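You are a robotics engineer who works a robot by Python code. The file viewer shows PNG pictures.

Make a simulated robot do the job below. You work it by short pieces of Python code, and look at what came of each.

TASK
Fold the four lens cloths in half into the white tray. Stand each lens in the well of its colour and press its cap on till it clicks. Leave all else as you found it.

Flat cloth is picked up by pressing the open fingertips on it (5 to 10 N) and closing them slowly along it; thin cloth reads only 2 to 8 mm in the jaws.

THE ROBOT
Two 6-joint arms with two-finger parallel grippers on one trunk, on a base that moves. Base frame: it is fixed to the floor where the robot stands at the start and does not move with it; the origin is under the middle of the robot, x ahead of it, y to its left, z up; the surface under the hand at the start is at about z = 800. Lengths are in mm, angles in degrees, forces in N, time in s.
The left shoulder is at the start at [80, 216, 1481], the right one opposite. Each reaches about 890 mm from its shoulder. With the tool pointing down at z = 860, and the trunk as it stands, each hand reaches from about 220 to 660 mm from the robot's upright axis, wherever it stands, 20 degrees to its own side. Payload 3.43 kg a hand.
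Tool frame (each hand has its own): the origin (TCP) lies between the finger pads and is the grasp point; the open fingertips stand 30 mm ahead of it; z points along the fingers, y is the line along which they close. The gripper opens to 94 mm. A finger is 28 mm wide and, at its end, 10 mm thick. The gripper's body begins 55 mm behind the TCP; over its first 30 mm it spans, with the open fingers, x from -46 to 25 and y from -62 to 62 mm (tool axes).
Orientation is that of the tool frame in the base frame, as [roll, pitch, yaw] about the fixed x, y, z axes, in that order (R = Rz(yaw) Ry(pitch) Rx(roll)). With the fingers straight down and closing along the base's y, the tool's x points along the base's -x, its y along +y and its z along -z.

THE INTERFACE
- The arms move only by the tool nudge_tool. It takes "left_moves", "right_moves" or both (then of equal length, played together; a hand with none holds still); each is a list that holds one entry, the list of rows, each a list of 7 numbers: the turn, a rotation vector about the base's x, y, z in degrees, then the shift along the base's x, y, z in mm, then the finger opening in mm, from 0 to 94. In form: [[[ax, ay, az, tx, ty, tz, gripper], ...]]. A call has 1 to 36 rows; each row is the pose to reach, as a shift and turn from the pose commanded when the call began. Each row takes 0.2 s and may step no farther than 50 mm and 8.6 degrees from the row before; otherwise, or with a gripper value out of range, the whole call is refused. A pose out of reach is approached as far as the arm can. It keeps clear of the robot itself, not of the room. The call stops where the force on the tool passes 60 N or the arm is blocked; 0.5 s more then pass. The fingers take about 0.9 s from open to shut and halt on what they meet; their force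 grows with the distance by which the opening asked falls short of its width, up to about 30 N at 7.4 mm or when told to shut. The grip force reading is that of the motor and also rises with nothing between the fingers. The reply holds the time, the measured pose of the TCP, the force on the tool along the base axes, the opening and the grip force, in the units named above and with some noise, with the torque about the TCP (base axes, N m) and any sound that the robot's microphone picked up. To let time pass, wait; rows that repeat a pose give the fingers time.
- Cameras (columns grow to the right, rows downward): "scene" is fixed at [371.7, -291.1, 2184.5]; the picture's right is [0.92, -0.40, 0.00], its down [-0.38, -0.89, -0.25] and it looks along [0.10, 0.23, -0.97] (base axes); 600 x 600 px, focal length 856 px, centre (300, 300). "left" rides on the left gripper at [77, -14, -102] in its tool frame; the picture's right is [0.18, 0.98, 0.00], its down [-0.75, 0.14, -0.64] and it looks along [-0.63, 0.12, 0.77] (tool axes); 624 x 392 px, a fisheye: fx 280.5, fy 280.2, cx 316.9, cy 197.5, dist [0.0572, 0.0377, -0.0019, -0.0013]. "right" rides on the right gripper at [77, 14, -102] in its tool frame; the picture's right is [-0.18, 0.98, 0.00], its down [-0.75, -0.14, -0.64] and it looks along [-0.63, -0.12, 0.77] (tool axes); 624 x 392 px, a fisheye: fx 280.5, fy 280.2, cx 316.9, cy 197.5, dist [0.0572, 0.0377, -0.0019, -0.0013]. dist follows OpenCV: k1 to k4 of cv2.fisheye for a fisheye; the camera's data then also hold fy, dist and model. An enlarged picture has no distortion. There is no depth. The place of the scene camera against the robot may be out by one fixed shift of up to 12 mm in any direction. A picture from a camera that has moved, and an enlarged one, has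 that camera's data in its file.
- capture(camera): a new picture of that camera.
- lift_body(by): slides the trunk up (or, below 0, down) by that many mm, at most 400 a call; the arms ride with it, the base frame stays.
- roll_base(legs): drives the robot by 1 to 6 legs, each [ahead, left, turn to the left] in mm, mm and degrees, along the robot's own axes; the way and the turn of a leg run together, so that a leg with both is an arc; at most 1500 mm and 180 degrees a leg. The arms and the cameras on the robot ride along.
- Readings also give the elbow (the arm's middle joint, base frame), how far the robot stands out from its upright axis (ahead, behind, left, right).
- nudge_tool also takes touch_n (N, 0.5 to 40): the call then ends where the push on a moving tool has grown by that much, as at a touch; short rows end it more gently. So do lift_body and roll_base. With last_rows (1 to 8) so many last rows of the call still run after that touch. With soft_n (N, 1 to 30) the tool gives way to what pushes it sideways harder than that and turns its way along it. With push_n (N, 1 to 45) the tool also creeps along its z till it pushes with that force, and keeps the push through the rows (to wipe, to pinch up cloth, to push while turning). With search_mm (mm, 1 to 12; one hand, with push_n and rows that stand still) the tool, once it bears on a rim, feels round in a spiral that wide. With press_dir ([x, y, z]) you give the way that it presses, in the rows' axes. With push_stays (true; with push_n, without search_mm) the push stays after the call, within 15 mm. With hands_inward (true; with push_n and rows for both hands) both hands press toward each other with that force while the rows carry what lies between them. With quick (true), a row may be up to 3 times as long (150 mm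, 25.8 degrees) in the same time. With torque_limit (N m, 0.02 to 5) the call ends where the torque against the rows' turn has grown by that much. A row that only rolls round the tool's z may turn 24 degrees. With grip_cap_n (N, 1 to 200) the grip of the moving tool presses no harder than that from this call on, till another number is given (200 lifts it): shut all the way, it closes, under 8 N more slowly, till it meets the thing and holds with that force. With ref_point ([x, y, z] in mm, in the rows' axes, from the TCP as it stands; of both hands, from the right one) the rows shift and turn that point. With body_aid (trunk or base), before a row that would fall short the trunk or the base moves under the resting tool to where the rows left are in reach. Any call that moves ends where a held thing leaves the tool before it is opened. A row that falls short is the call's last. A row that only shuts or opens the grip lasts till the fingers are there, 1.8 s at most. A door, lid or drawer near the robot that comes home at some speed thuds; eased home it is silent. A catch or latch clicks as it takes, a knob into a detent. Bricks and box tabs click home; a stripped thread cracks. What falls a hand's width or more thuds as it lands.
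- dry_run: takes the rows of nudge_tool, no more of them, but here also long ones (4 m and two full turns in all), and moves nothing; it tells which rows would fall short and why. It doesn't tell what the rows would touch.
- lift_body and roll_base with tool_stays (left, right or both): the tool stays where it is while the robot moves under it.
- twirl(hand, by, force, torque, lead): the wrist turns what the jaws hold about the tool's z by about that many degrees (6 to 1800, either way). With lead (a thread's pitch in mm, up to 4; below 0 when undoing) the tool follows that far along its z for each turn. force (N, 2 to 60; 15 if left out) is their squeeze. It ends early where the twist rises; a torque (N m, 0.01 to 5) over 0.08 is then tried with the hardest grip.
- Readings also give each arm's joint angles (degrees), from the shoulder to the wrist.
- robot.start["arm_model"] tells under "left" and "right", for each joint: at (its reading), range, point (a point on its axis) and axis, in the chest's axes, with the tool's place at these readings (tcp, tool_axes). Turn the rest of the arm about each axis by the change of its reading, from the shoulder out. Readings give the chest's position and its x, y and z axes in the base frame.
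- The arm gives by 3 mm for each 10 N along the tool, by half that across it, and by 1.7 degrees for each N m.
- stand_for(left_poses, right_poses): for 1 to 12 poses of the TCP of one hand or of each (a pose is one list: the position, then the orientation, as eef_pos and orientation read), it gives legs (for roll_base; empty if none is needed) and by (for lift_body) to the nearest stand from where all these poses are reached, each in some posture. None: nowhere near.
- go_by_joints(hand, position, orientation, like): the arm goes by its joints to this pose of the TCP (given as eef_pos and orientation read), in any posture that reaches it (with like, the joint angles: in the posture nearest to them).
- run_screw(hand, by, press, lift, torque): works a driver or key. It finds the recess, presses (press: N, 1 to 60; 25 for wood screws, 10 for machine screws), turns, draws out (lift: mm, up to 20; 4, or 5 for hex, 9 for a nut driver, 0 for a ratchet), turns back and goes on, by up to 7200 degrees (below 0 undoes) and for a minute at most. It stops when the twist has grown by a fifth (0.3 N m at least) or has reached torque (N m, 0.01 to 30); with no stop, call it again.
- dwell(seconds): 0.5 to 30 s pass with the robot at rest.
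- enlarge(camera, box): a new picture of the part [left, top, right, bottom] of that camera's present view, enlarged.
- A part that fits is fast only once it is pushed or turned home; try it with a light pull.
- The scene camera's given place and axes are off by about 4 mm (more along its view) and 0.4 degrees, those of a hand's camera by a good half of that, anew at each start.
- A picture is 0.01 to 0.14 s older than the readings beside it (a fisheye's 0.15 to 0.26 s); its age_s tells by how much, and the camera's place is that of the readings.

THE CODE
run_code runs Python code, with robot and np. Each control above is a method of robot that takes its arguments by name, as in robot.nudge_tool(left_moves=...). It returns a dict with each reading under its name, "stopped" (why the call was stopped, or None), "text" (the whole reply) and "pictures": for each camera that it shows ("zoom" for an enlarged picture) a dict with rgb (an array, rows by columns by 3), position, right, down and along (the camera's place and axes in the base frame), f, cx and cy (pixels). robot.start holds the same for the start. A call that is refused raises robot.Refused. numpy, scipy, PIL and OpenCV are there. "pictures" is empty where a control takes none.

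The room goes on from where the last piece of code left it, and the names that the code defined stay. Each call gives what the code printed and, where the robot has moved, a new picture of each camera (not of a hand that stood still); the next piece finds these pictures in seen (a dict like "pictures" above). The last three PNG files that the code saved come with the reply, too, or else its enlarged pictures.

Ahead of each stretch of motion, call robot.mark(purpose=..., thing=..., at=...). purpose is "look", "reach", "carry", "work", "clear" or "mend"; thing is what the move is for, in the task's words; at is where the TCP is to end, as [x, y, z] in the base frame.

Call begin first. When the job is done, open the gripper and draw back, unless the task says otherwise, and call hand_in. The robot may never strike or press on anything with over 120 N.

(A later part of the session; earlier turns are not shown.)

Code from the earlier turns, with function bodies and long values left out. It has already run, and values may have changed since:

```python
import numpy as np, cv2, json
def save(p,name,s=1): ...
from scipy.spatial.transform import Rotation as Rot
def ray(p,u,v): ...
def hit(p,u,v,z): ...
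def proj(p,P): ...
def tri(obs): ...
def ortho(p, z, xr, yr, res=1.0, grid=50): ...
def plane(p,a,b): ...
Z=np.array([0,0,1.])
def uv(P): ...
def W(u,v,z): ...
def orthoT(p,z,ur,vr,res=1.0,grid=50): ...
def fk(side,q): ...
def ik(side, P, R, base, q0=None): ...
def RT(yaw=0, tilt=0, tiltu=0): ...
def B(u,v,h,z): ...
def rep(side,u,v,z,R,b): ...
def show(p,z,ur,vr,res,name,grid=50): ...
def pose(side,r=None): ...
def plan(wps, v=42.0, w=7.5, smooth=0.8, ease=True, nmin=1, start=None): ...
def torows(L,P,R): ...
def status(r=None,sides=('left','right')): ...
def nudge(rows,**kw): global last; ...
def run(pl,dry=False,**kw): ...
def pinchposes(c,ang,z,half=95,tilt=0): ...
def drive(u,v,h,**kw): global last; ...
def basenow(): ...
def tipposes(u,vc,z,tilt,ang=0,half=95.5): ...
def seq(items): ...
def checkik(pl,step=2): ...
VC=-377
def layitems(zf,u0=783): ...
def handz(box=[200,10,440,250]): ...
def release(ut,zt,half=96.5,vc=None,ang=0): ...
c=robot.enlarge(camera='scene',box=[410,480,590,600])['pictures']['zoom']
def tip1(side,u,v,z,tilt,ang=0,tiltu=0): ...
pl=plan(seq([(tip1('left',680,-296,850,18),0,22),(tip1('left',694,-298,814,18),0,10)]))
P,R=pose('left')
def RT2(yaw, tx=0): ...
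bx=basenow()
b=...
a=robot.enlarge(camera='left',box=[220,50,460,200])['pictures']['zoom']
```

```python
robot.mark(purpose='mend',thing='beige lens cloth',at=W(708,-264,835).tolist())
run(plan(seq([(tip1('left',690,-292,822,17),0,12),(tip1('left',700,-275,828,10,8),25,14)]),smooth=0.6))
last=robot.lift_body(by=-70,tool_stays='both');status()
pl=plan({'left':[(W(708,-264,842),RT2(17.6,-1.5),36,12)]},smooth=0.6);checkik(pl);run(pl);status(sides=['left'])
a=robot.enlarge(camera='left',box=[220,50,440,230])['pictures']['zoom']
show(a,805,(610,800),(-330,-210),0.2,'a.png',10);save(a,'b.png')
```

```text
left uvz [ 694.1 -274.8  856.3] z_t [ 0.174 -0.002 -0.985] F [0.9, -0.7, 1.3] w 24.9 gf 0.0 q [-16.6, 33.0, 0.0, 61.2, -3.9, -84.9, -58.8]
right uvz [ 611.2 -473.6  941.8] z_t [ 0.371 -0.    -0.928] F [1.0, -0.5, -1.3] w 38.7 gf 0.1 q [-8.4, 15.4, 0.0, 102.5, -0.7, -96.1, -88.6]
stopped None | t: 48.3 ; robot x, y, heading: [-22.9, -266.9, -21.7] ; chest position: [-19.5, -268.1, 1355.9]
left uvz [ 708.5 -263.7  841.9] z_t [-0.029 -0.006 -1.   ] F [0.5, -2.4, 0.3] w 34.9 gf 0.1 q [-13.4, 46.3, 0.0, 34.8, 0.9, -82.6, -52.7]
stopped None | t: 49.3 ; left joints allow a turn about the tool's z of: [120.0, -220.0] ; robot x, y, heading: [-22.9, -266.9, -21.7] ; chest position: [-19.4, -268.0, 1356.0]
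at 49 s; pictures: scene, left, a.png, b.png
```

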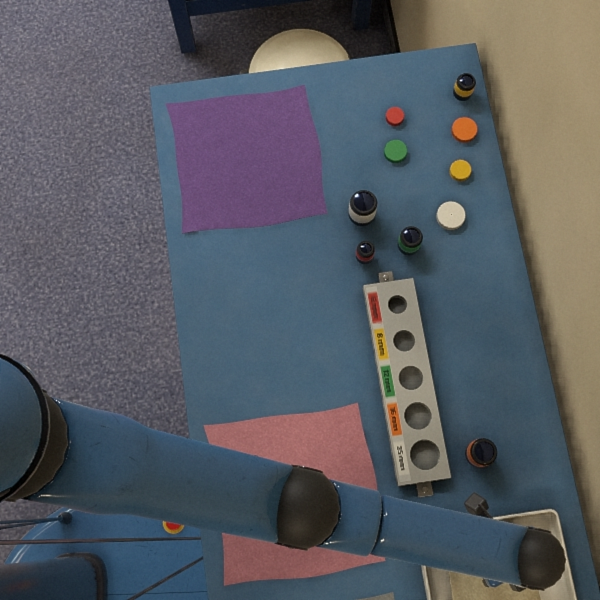

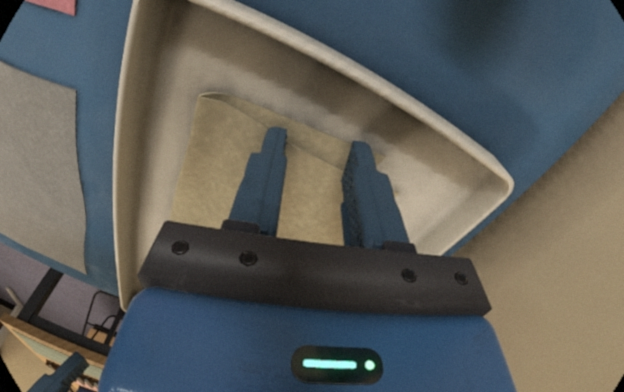

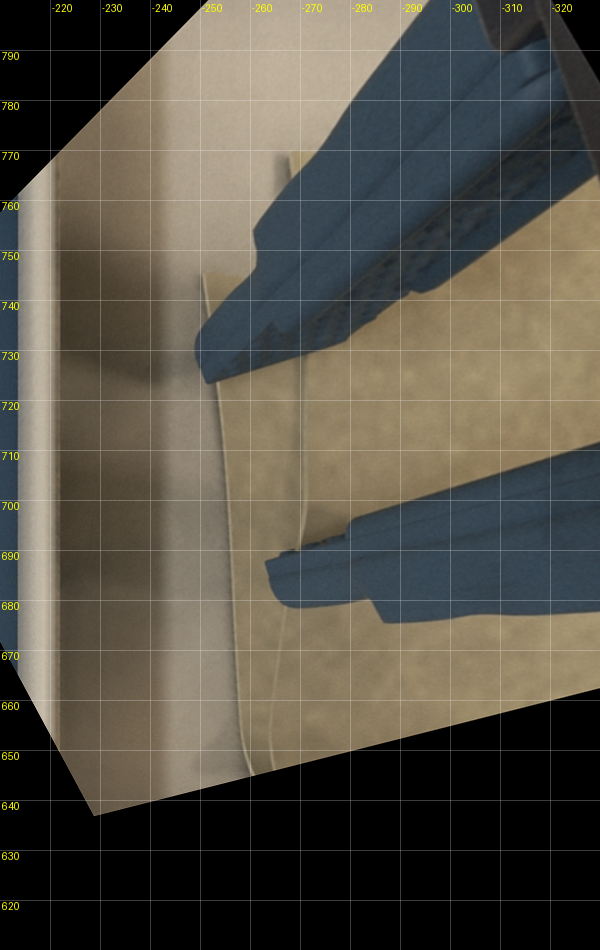

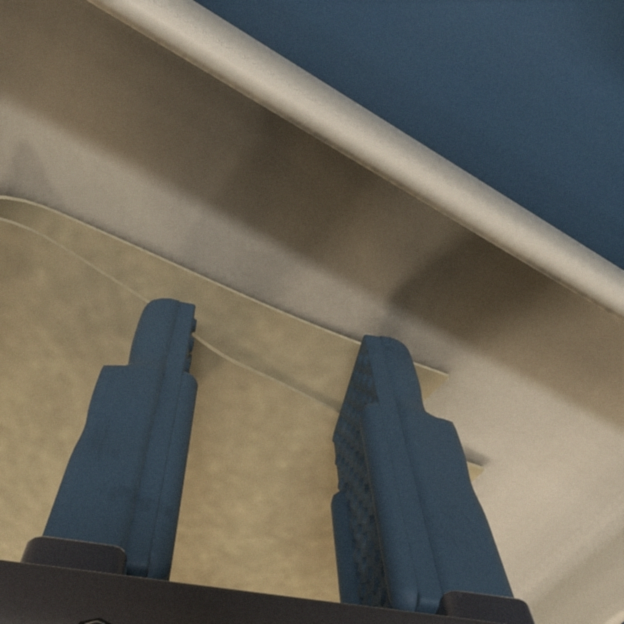

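```python
T0=np.array(last['left_ft_torque'])
run(plan({'left':[(W(708,-261,836),RT2(17.6,-1.5),36,5)]},smooth=0.4))
nudge({'left':[[0,0,0,0,0,0,36]]*4},push_n=9);status(sides=['left']);print(uv(np.array(last['left_ft_torque'])-T0))
def spread(ang0,g0,dang,dg,n):
    rows=[]
    def e(a): return W(np.cos(np.radians(a)),np.sin(np.radians(a)),0)
    for k in range(1,n+1):
        a=ang0+dang*k/n;g=g0+dg*k/n
        sh=e(ang0)*(g0/2+4)-e(a)*(g/2+4)
        rows.append([0,0,dang*k/n,*map(float,sh),g])
    return rows
nudge({'left':spread(17.6,36,-5,12,3)},push_n=9);status(sides=['left']);print(uv(np.array(last['left_ft_torque'])-T0))
a=robot.enlarge(camera='left',box=[180,50,440,230])['pictures']['zoom']
show(a,805,(610,800),(-330,-210),0.25,'a.png',10);save(a,'b.png')
b=robot.enlarge(camera='right',box=[200,10,420,250])['pictures']['zoom'];show(b,806,(590,830),(-560,-200),0.5,'c.png')
```

```text
left uvz [ 708.6 -261.9  836.7] z_t [-0.019 -0.008 -1.   ] F [0.0, -0.8, 9.5] w 34.8 gf 0.1 q [-13.2, 46.5, 0.0, 33.2, 0.9, -80.8, -52.4]
stopped None | t: 51.3 ; left joints allow a turn about the tool's z of: [120.0, -220.0] ; robot x, y, heading: [-23.0, -266.9, -21.7] ; chest position: [-21.0, -267.5, 1356.1]
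[-0.05416618  0.04760279  0.12      ]
left uvz [ 703.  -261.1  836.7] z_t [-0.012 -0.01  -1.   ] F [3.1, -1.8, 5.3] w 48.5 gf 0.7 q [-13.4, 43.4, 0.0, 39.3, 0.8, -83.2, -57.2]
stopped None | t: 52.2 ; left joints allow a turn about the tool's z of: [110.0, -230.0] ; robot x, y, heading: [-22.9, -266.9, -21.7] ; chest position: [-20.0, -267.9, 1356.0]
[ 0.03983822  0.08314395 -0.06      ]
at 52 s; pictures: scene, left, a.png, b.png, c.png
```

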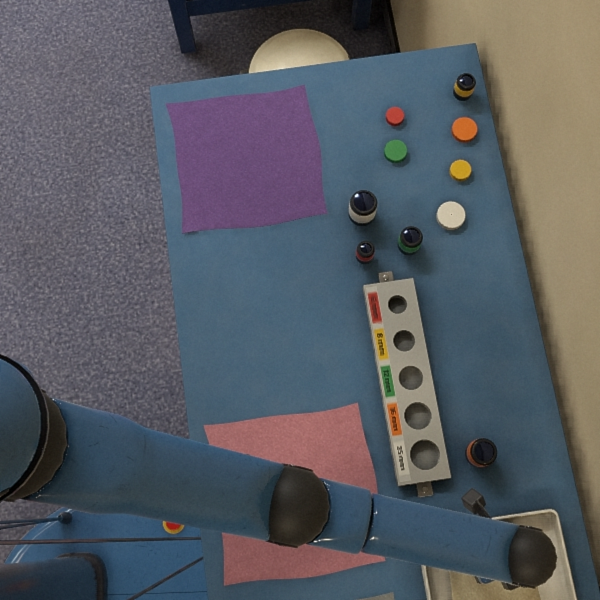

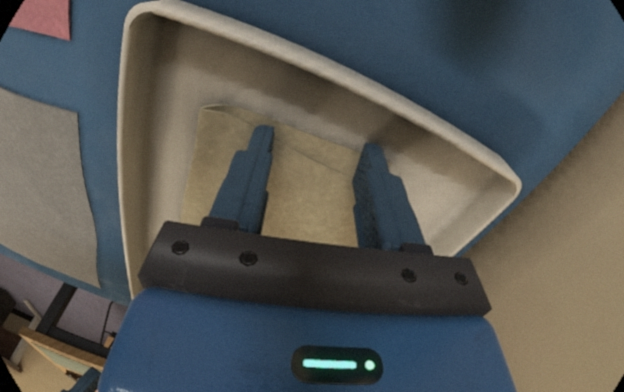

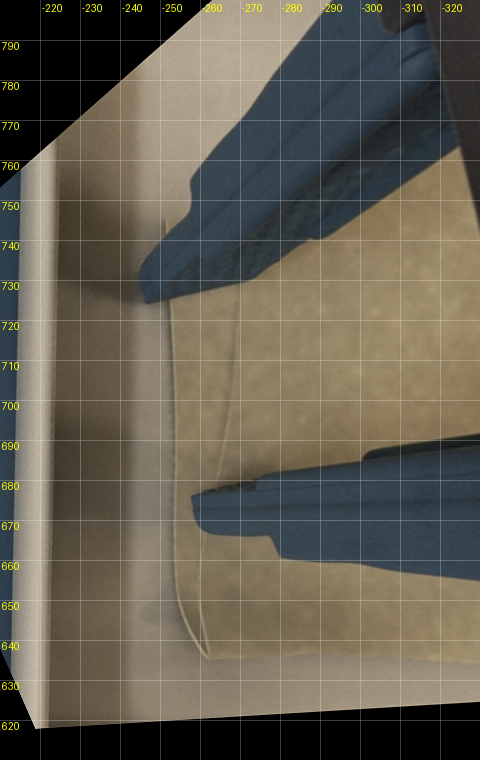

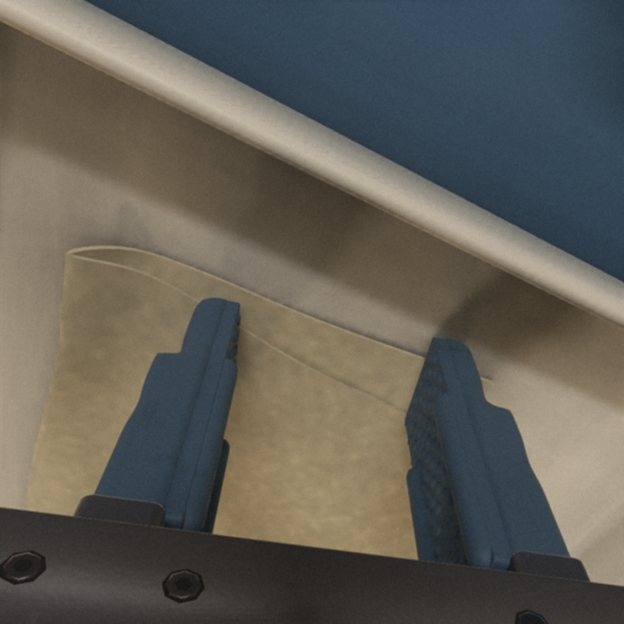

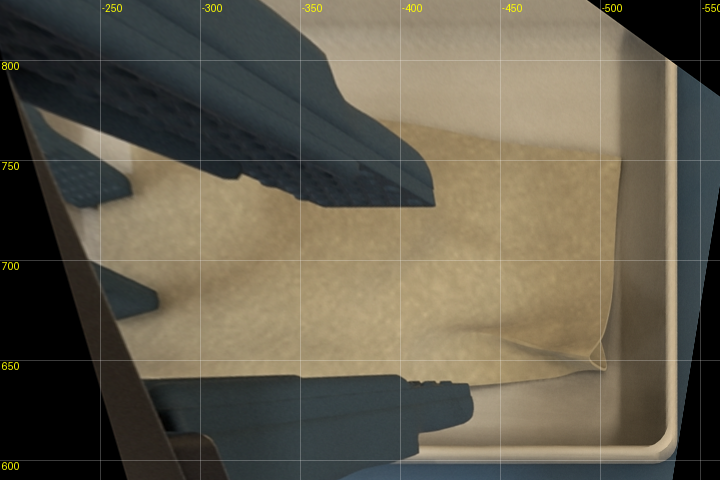

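```python
c=robot.enlarge(camera='scene',box=[440,510,570,600])['pictures']['zoom'];save(c,'a.png')
b=robot.enlarge(camera='right',box=[250,180,350,280])['pictures']['zoom'];save(b,'b.png')
a=robot.enlarge(camera='left',box=[330,120,430,220])['pictures']['zoom'];save(a,'c.png')
```

```text
at 52 s; pictures: a.png, b.png, c.png
```

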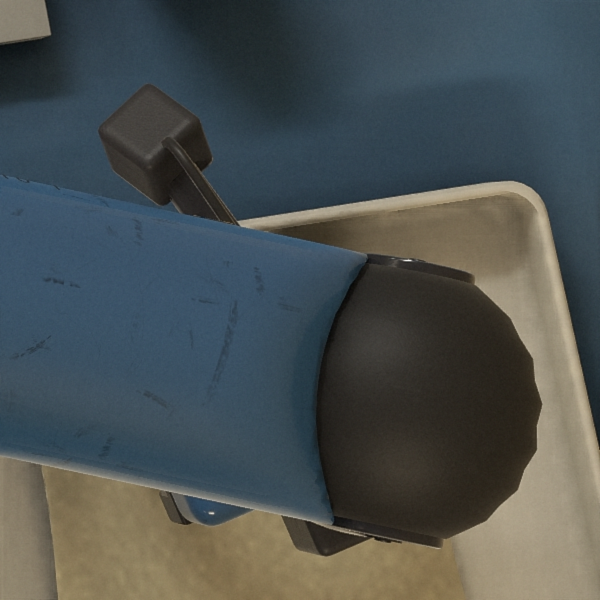

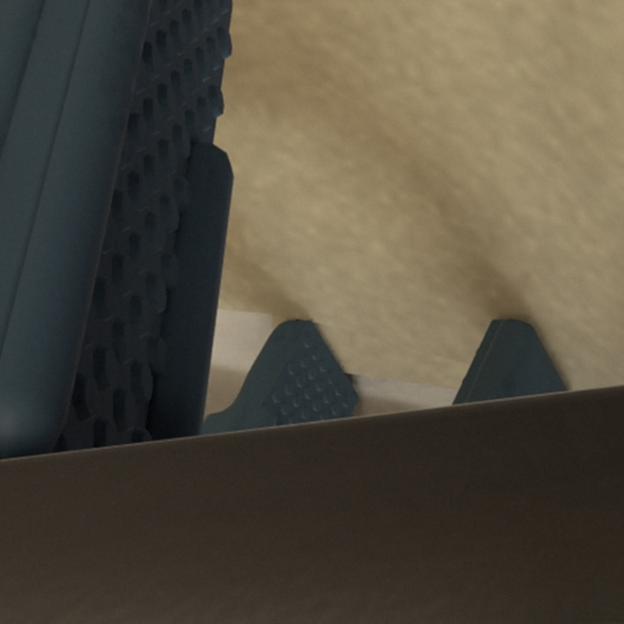

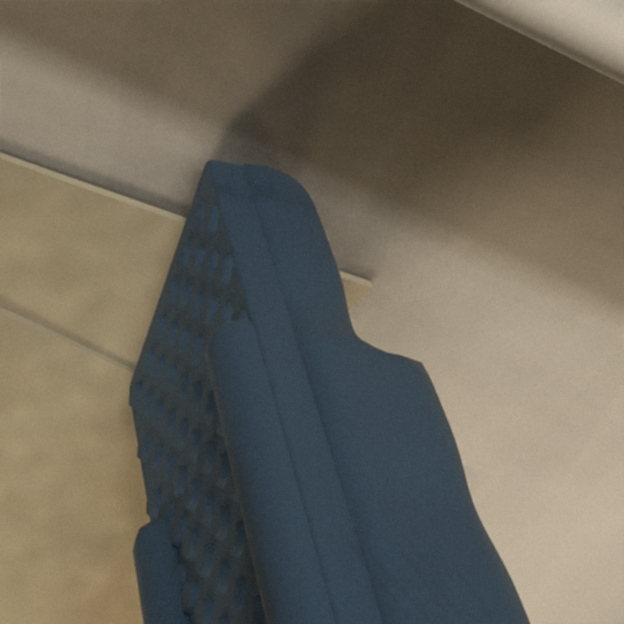

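```python
run(plan({'left':[(W(704,-261,843),RT2(13,-1.5),48,5),(W(709,-257.5,843),RT2(22.4,-1.5),41,5),(W(709,-257.5,836.5),RT2(22.4,-1.5),41,5)]},smooth=0.4))
T0=np.array(last['left_ft_torque']);status(sides=['left'])
nudge({'left':[[0,0,0,0,0,0,41]]*5},push_n=10);status(sides=['left']);print(uv(np.array(last['left_ft_torque'])-T0))
b=robot.enlarge(camera='right',box=[250,180,350,280])['pictures']['zoom'];save(b,'b.png')
a=robot.enlarge(camera='left',box=[180,50,440,230])['pictures']['zoom']
show(a,805,(610,800),(-330,-210),0.25,'a.png',10)
```

```text
left uvz [ 708.1 -257.7  837.1] z_t [-0.031 -0.007 -0.999] F [-2.8, -1.7, 9.4] w 41.1 gf 0.1 q [-12.8, 46.6, 0.0, 33.3, 1.0, -81.4, -48.5]
stopped None | t: 53.6 ; left joints allow a turn about the tool's z of: [120.0, -220.0] ; robot x, y, heading: [-23.0, -266.8, -21.7] ; chest position: [-21.2, -267.5, 1356.1]
left uvz [ 709.  -257.9  837. ] z_t [-0.029 -0.008 -1.   ] F [-1.6, -1.3, 10.0] w 41.1 gf 0.0 q [-12.8, 46.6, 0.0, 33.3, 1.0, -81.3, -48.5]
stopped None | t: 54.7 ; left joints allow a turn about the tool's z of: [120.0, -220.0] ; robot x, y, heading: [-22.9, -266.9, -21.7] ; chest position: [-20.7, -267.8, 1356.0]
[0.02241439 0.10953353 0.02      ]
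at 55 s; pictures: scene, left, b.png, a.png
```

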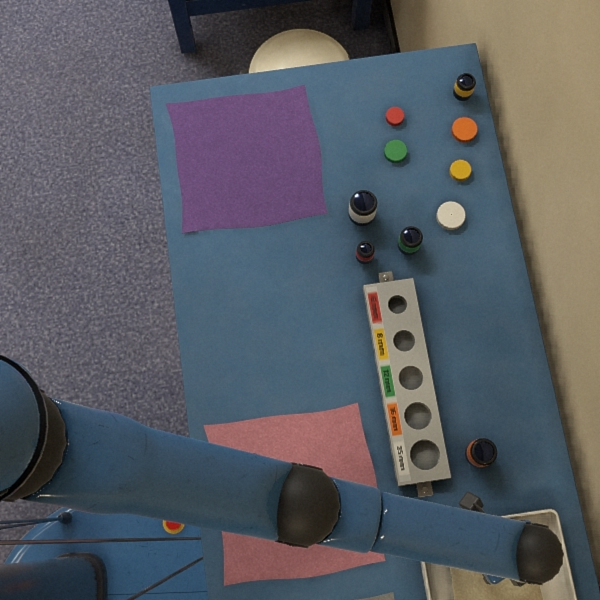

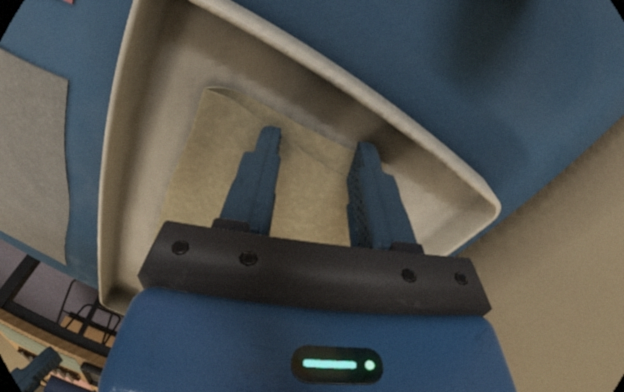

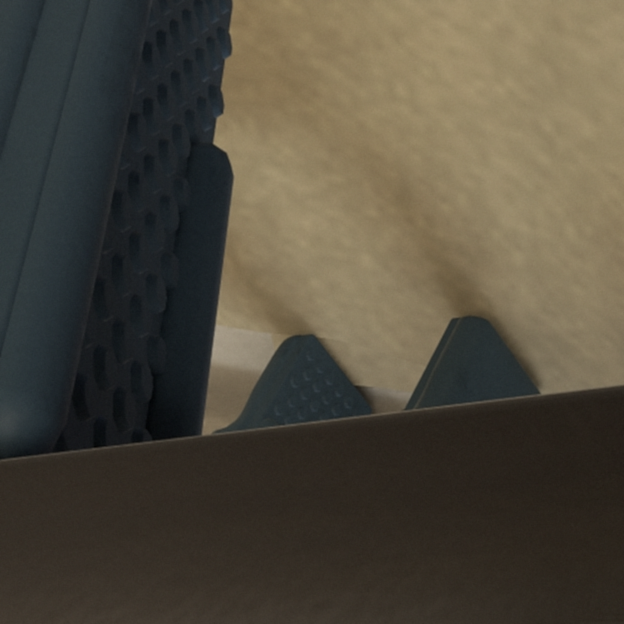

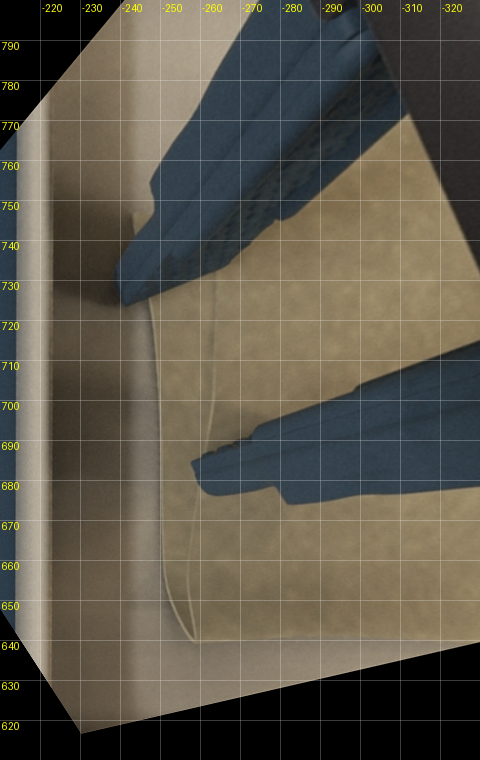

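```python
nudge({'left':[[0,0,0,*W(0,-4,0),41],[0,0,0,*W(0,-8,0),41],[0,0,0,*W(0,-8,8),41],[0,0,0,*W(0,-8,15),41],[0,0,0,*W(0,-3,15),41],[0,0,0,*W(0,2,13),41]]});status(sides=['left'])
b=robot.enlarge(camera='right',box=[250,180,350,280])['pictures']['zoom'];save(b,'b.png')
a=robot.enlarge(camera='left',box=[180,50,440,230])['pictures']['zoom']
show(a,806,(610,800),(-330,-210),0.25,'a.png',10)
```

```text
left uvz [ 707.4 -255.2  845.4] z_t [-0.039 -0.003 -0.999] F [0.2, -3.2, 0.2] w 40.5 gf 0.1 q [-12.6, 45.3, 0.0, 37.4, 0.9, -84.7, -48.4]
stopped None | t: 56.6 ; left joints allow a turn about the tool's z of: [120.0, -220.0] ; robot x, y, heading: [-23.0, -266.9, -21.7] ; chest position: [-19.7, -268.0, 1356.0]
at 57 s; pictures: scene, left, b.png, a.png
```

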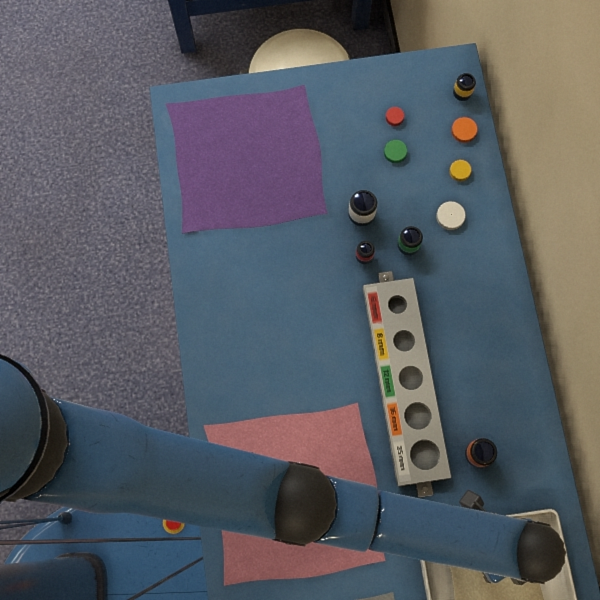

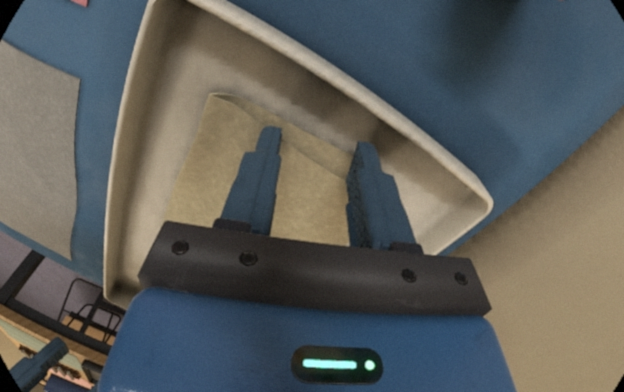

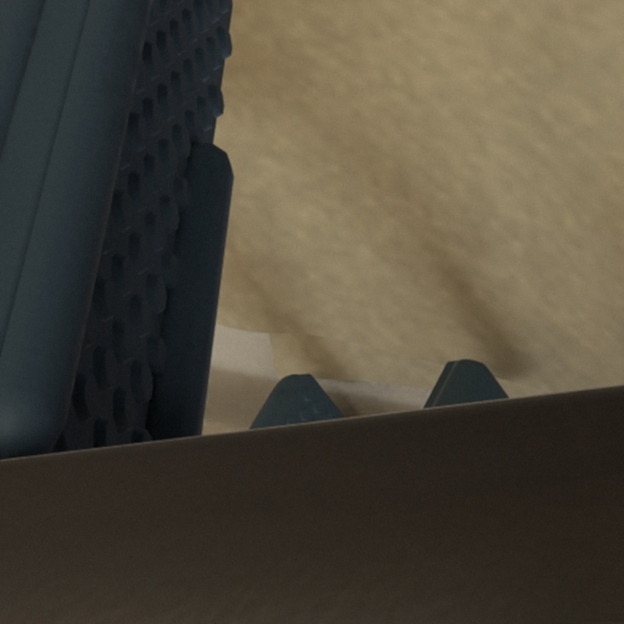

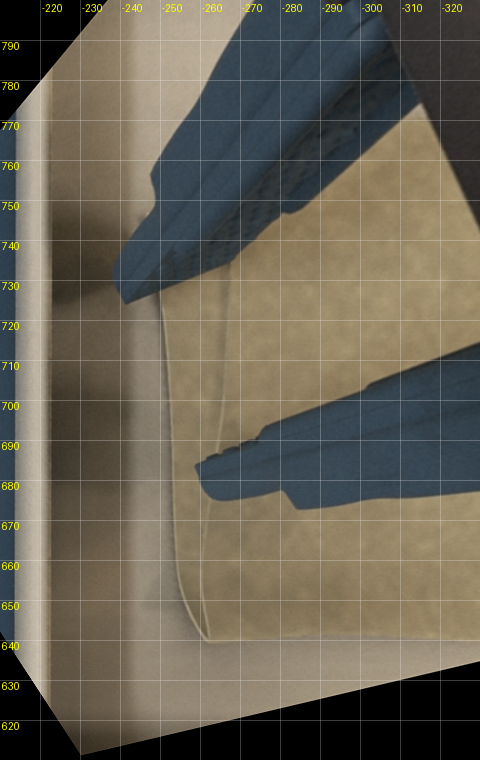

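```python
T0=np.array(last['left_ft_torque'])
run(plan({'left':[(W(708,-253.3,840),RT2(22.4,-1.8),41,5),(W(708,-253.3,836),RT2(22.4,-1.8),41,5)]},smooth=0.3))
nudge({'left':[[0,0,0,0,0,0,41]]*4},push_n=9);status(sides=['left']);print(uv(np.array(last['left_ft_torque'])-T0))
nudge({'left':spread(22.4,41,-5,11,3)},push_n=9);status(sides=['left']);print(uv(np.array(last['left_ft_torque'])-T0))
b=robot.enlarge(camera='right',box=[250,180,350,280])['pictures']['zoom'];save(b,'b.png')
a=robot.enlarge(camera='left',box=[180,50,440,230])['pictures']['zoom']
show(a,806,(610,800),(-330,-210),0.25,'a.png',10)
```

```text
left uvz [ 708.2 -253.6  836.3] z_t [-0.023 -0.013 -1.   ] F [0.5, -0.9, 10.2] w 40.4 gf 0.1 q [-12.4, 45.4, 0.0, 35.3, 1.2, -81.8, -48.8]
stopped None | t: 59.0 ; left joints allow a turn about the tool's z of: [120.0, -220.0] ; robot x, y, heading: [-23.0, -266.9, -21.7] ; chest position: [-21.2, -267.4, 1356.1]
[-0.15075876  0.02172088  0.13      ]
left uvz [ 703.3 -253.3  836.2] z_t [-0.02  -0.013 -1.   ] F [2.9, -2.1, 8.6] w 51.7 gf 0.2 q [-12.5, 43.2, 0.0, 39.6, 1.1, -83.7, -53.5]
stopped None | t: 60.0 ; left joints allow a turn about the tool's z of: [110.0, -220.0] ; robot x, y, heading: [-22.9, -266.9, -21.7] ; chest position: [-20.3, -267.6, 1356.0]
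[-0.06123724  0.03535534  0.17      ]
at 60 s; pictures: scene, left, b.png, a.png
```

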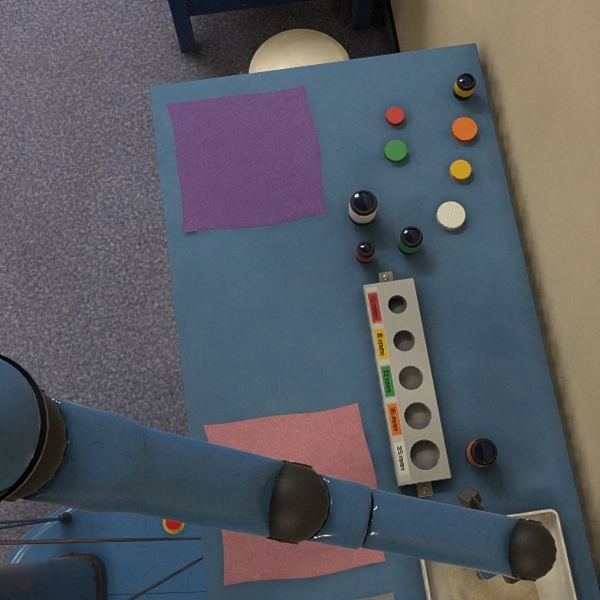

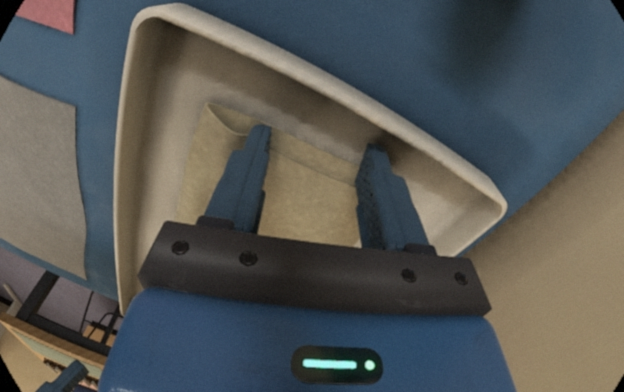

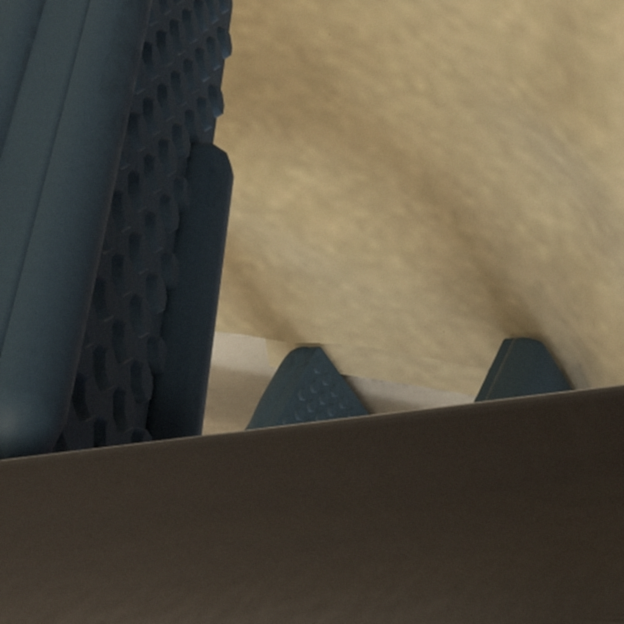

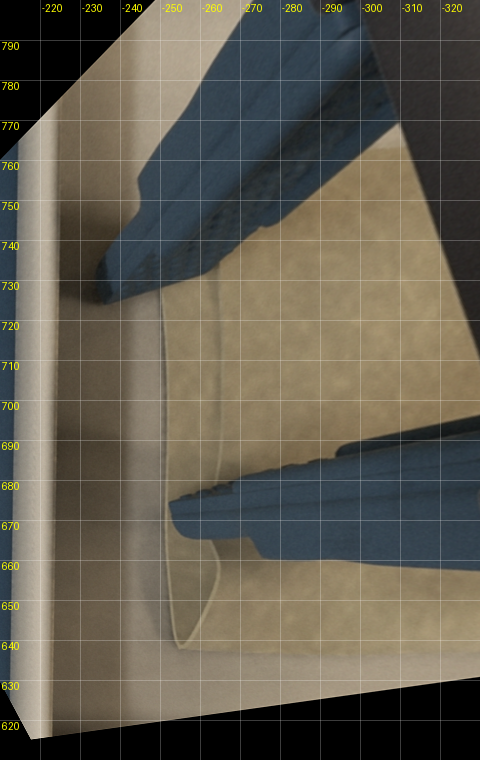

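```python
nudge({'left':spread(17.4,52,-3.5,16,4)},push_n=9);status(sides=['left'])
a=robot.enlarge(camera='left',box=[180,50,440,230])['pictures']['zoom']
show(a,806,(610,800),(-330,-210),0.25,'a.png',10)
b=robot.enlarge(camera='right',box=[250,180,350,280])['pictures']['zoom'];save(b,'b.png')
```

```text
left uvz [ 695.4 -253.6  836.3] z_t [-0.018 -0.014 -1.   ] F [3.6, -0.1, 8.0] w 67.9 gf 0.2 q [-12.8, 40.9, 0.0, 43.9, 1.1, -85.6, -56.6]
stopped None | t: 61.1 ; left joints allow a turn about the tool's z of: [110.0, -230.0] ; robot x, y, heading: [-22.9, -266.9, -21.7] ; chest position: [-20.6, -267.6, 1356.0]
at 61 s; pictures: scene, left, a.png, b.png
```

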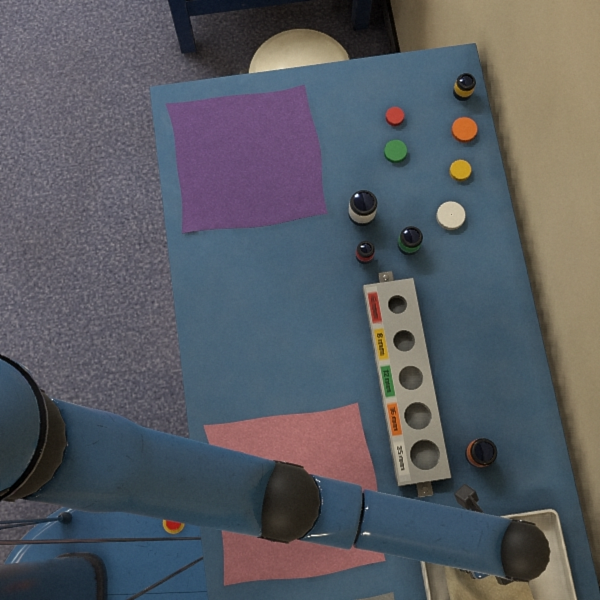

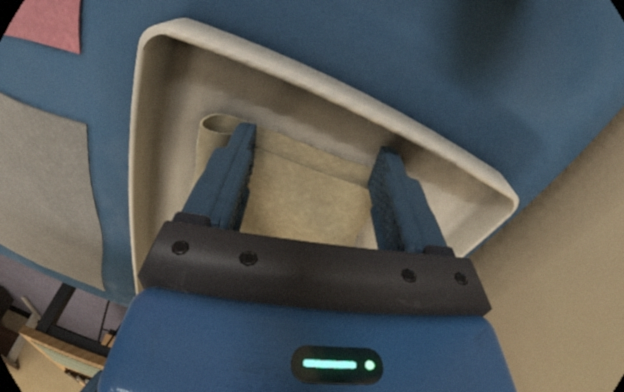

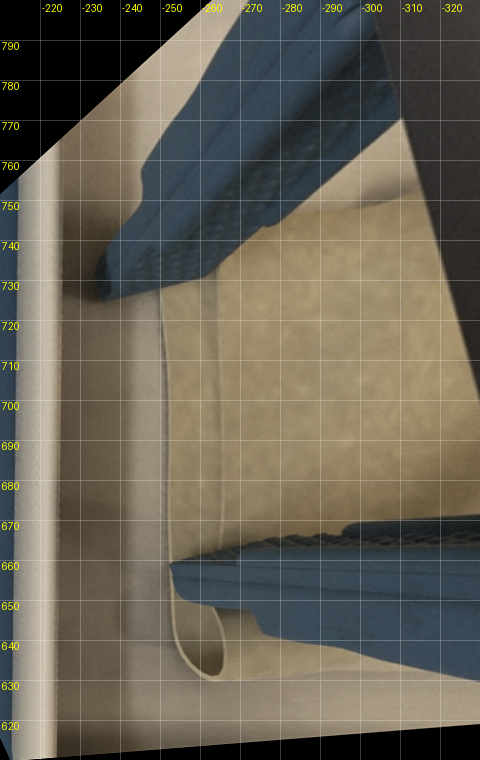

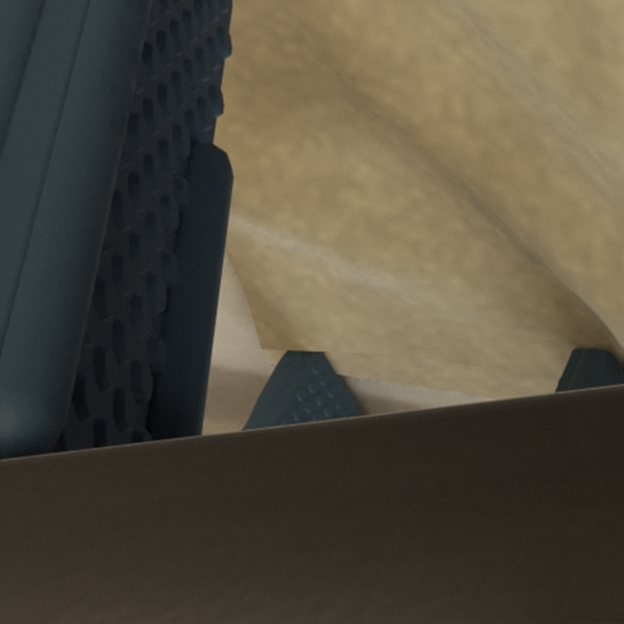

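```python
robot.mark(purpose='clear',thing='beige lens cloth',at=tip1('left',630,-255,914,18)['left'][0].tolist())
P,R=pose('left')
run(plan({'left':[(P+Z*30,R,68,12),(*tip1('left',630,-255,914,18)['left'],32,28)]},smooth=0.6));status()
a,b=handz([190,10,470,260])
c=robot.enlarge(camera='scene',box=[410,480,590,600])['pictures']['zoom'];save(c,'b.png')
save(np.hstack([np.array(orthoT(p,807,(590,830),(-560,-200),0.55)) for p in (a,b)]),'c.png')
```

```text
left uvz [ 618.8 -254.1  937.7] z_t [ 0.292  0.002 -0.956] F [1.6, -1.8, -1.0] w 31.7 gf 0.1 q [-19.2, 18.3, 0.0, 98.6, -7.6, -101.4, -67.0]
right uvz [ 611.1 -473.6  941.3] z_t [ 0.371 -0.    -0.928] F [1.4, -1.7, -0.1] w 38.7 gf 0.1 q [-8.4, 15.4, 0.0, 102.4, -0.7, -96.0, -88.6]
stopped None | t: 63.1 ; left joints allow a turn about the tool's z of: [100.0, -240.0] ; robot x, y, heading: [-22.9, -266.9, -21.7] ; chest position: [-19.4, -268.0, 1356.0]
at 63 s; pictures: scene, left, hz.png, b.png, c.png
```

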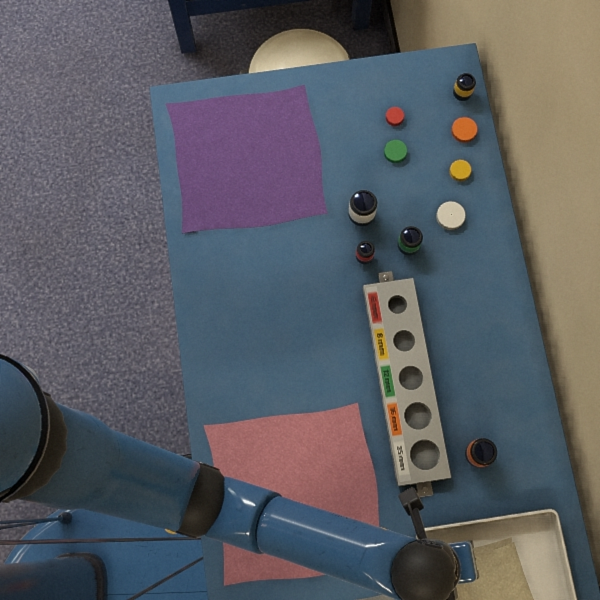

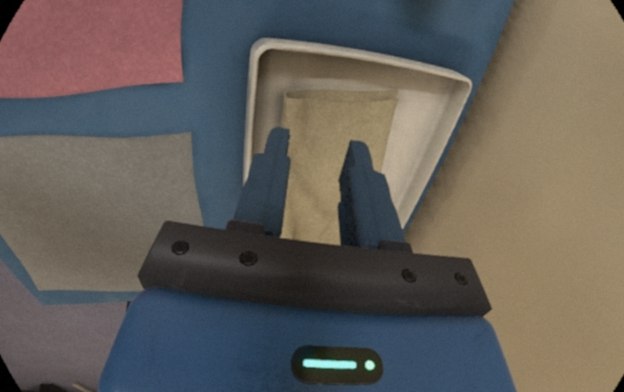

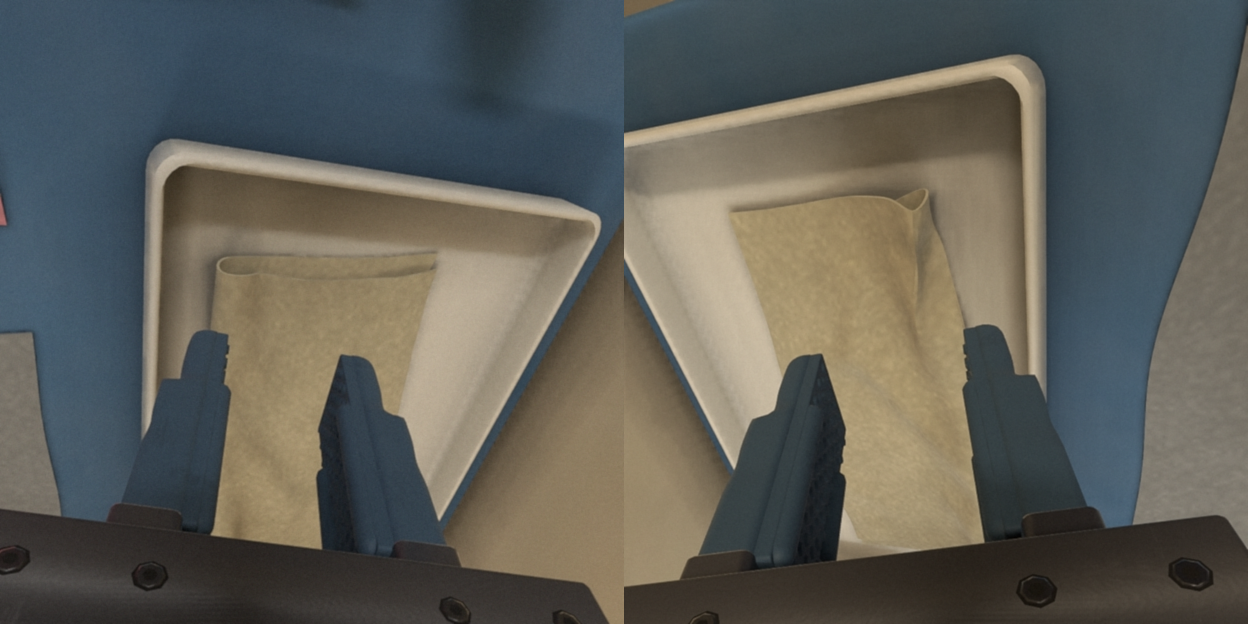

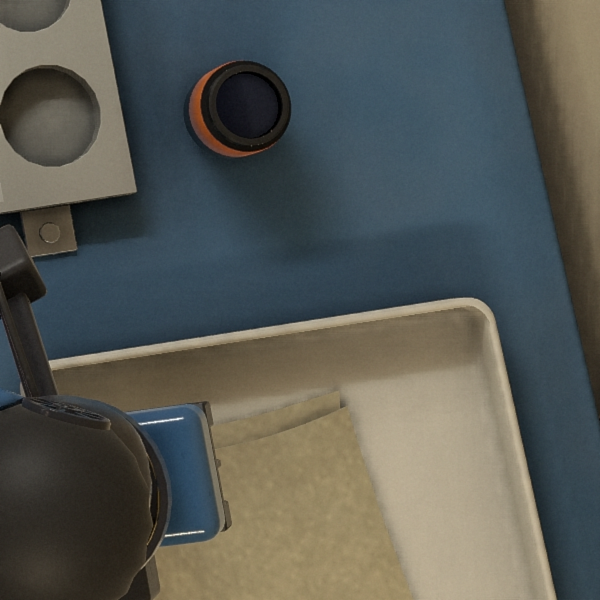

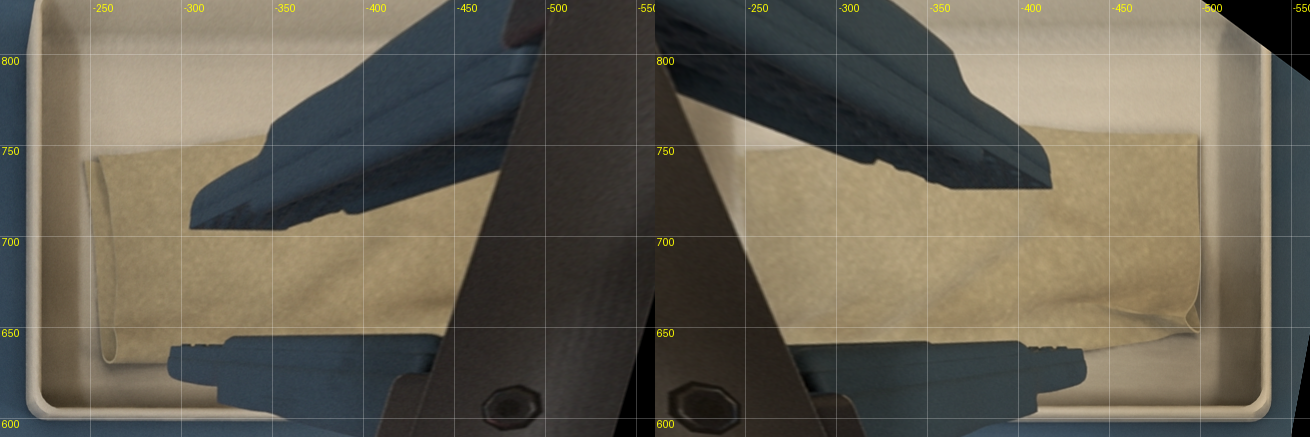

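```python
b=robot.enlarge(camera='right',box=[220,20,360,130])['pictures']['zoom'];save(b,'a.png',1.5)
a=robot.enlarge(camera='left',box=[270,190,360,260])['pictures']['zoom'];save(a,'b.png')
ZPk=robot.enlarge(camera='scene',box=[195,390,400,595])['pictures']['zoom']
g1=robot.enlarge(camera='left',box=[0,0,260,320])['pictures']['zoom']
g2=robot.enlarge(camera='right',box=[400,0,624,340])['pictures']['zoom']
save(np.hstack([np.array(orthoT(p,801,(270,590),(-600,30),0.9)) for p in (g1,g2)]),'c.png')
```

```text
at 63 s; pictures: a.png, b.png, c.png
```

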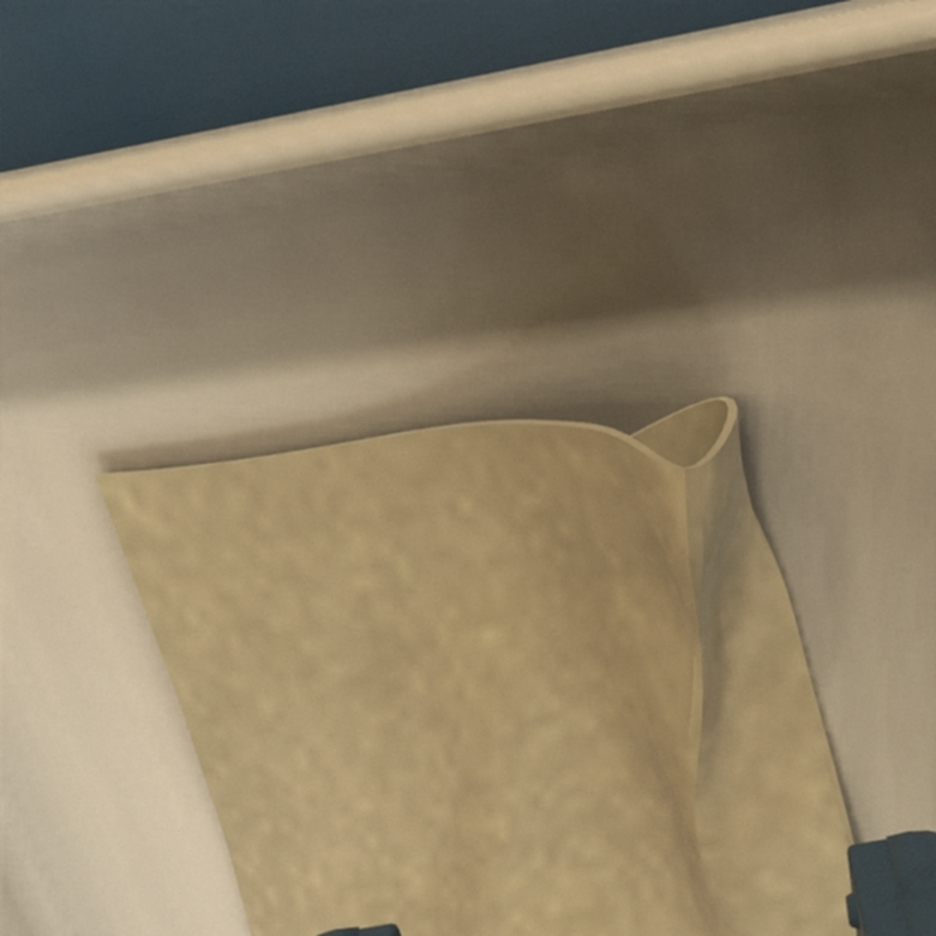

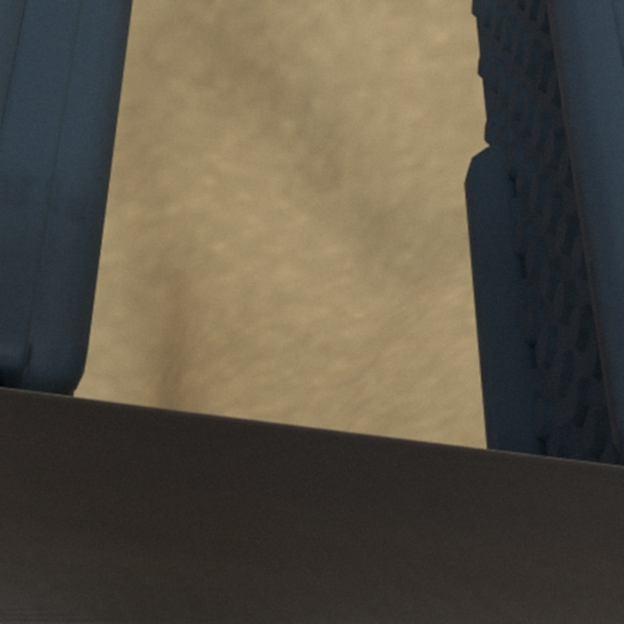

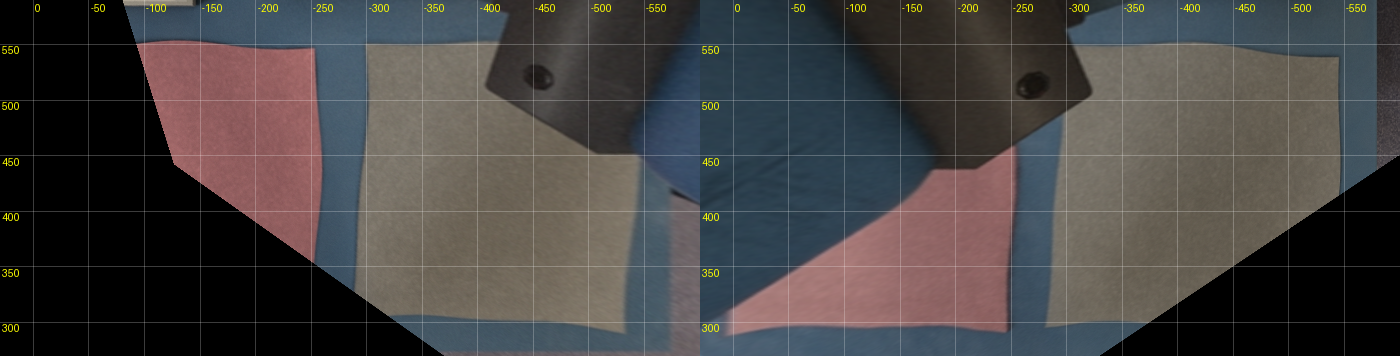

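```python
robot.mark(purpose='reach',thing='pink lens cloth',at=pinchposes((422,-131),0.7,831,110)['left'][0].tolist())
mid=pinchposes((480,-190),0,900,110,8);pp=pinchposes((422,-131),0.7,845,110)
pl=plan(seq([(mid,40,42),(pp,40,25)]));checkik(pl)
print([round(np.linalg.norm(a[0]-b[0])) for a,b in zip(pl['left'],pl['right'])])
run(pl);status()
def clothz():
    a=robot.enlarge(camera='left',box=[70,20,560,260])['pictures']['zoom']
    b=robot.enlarge(camera='right',box=[70,20,560,260])['pictures']['zoom']
    return a,b
def endviews(vc,name='e.png',z=801.5,pics=None):
    pics=pics or {c:robot.capture(camera=c)['pictures'][c] for c in ('left','right')}
    save(np.hstack([np.array(orthoT(pics['left'],z,(270,570),(vc+20,vc+160),0.35,10)),np.array(orthoT(pics['right'],z,(270,570),(vc-160,vc-20),0.35,10))]),name)
    return pics
E0=endviews(-131)
```

```text
[220, 220, 220, 220, 220, 220, 220, 220, 220, 220, 220, 220]
left uvz [421.2 -21.8 846.5] z_t [ 0.007  0.005 -1.   ] F [0.7, -2.4, -0.7] w 40.7 gf 0.0 q [14.3, -13.3, 0.0, 120.1, -0.3, -106.4, -97.0]
right uvz [ 422.9 -241.2  845. ] z_t [-0.003 -0.002 -1.   ] F [-0.8, -2.6, 0.1] w 38.7 gf 0.0 q [-44.3, 7.9, 0.0, 97.3, 0.1, -105.5, -52.9]
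stopped None | t: 66.7 ; left joints allow a turn about the tool's z of: [70.0, -270.0] ; right joints allow a turn about the tool's z of: [220.0, -120.0] ; robot x, y, heading: [-23.0, -266.9, -21.7] ; chest position: [-19.6, -267.9, 1356.0]
at 67 s; pictures: scene, right, left, e.png
```

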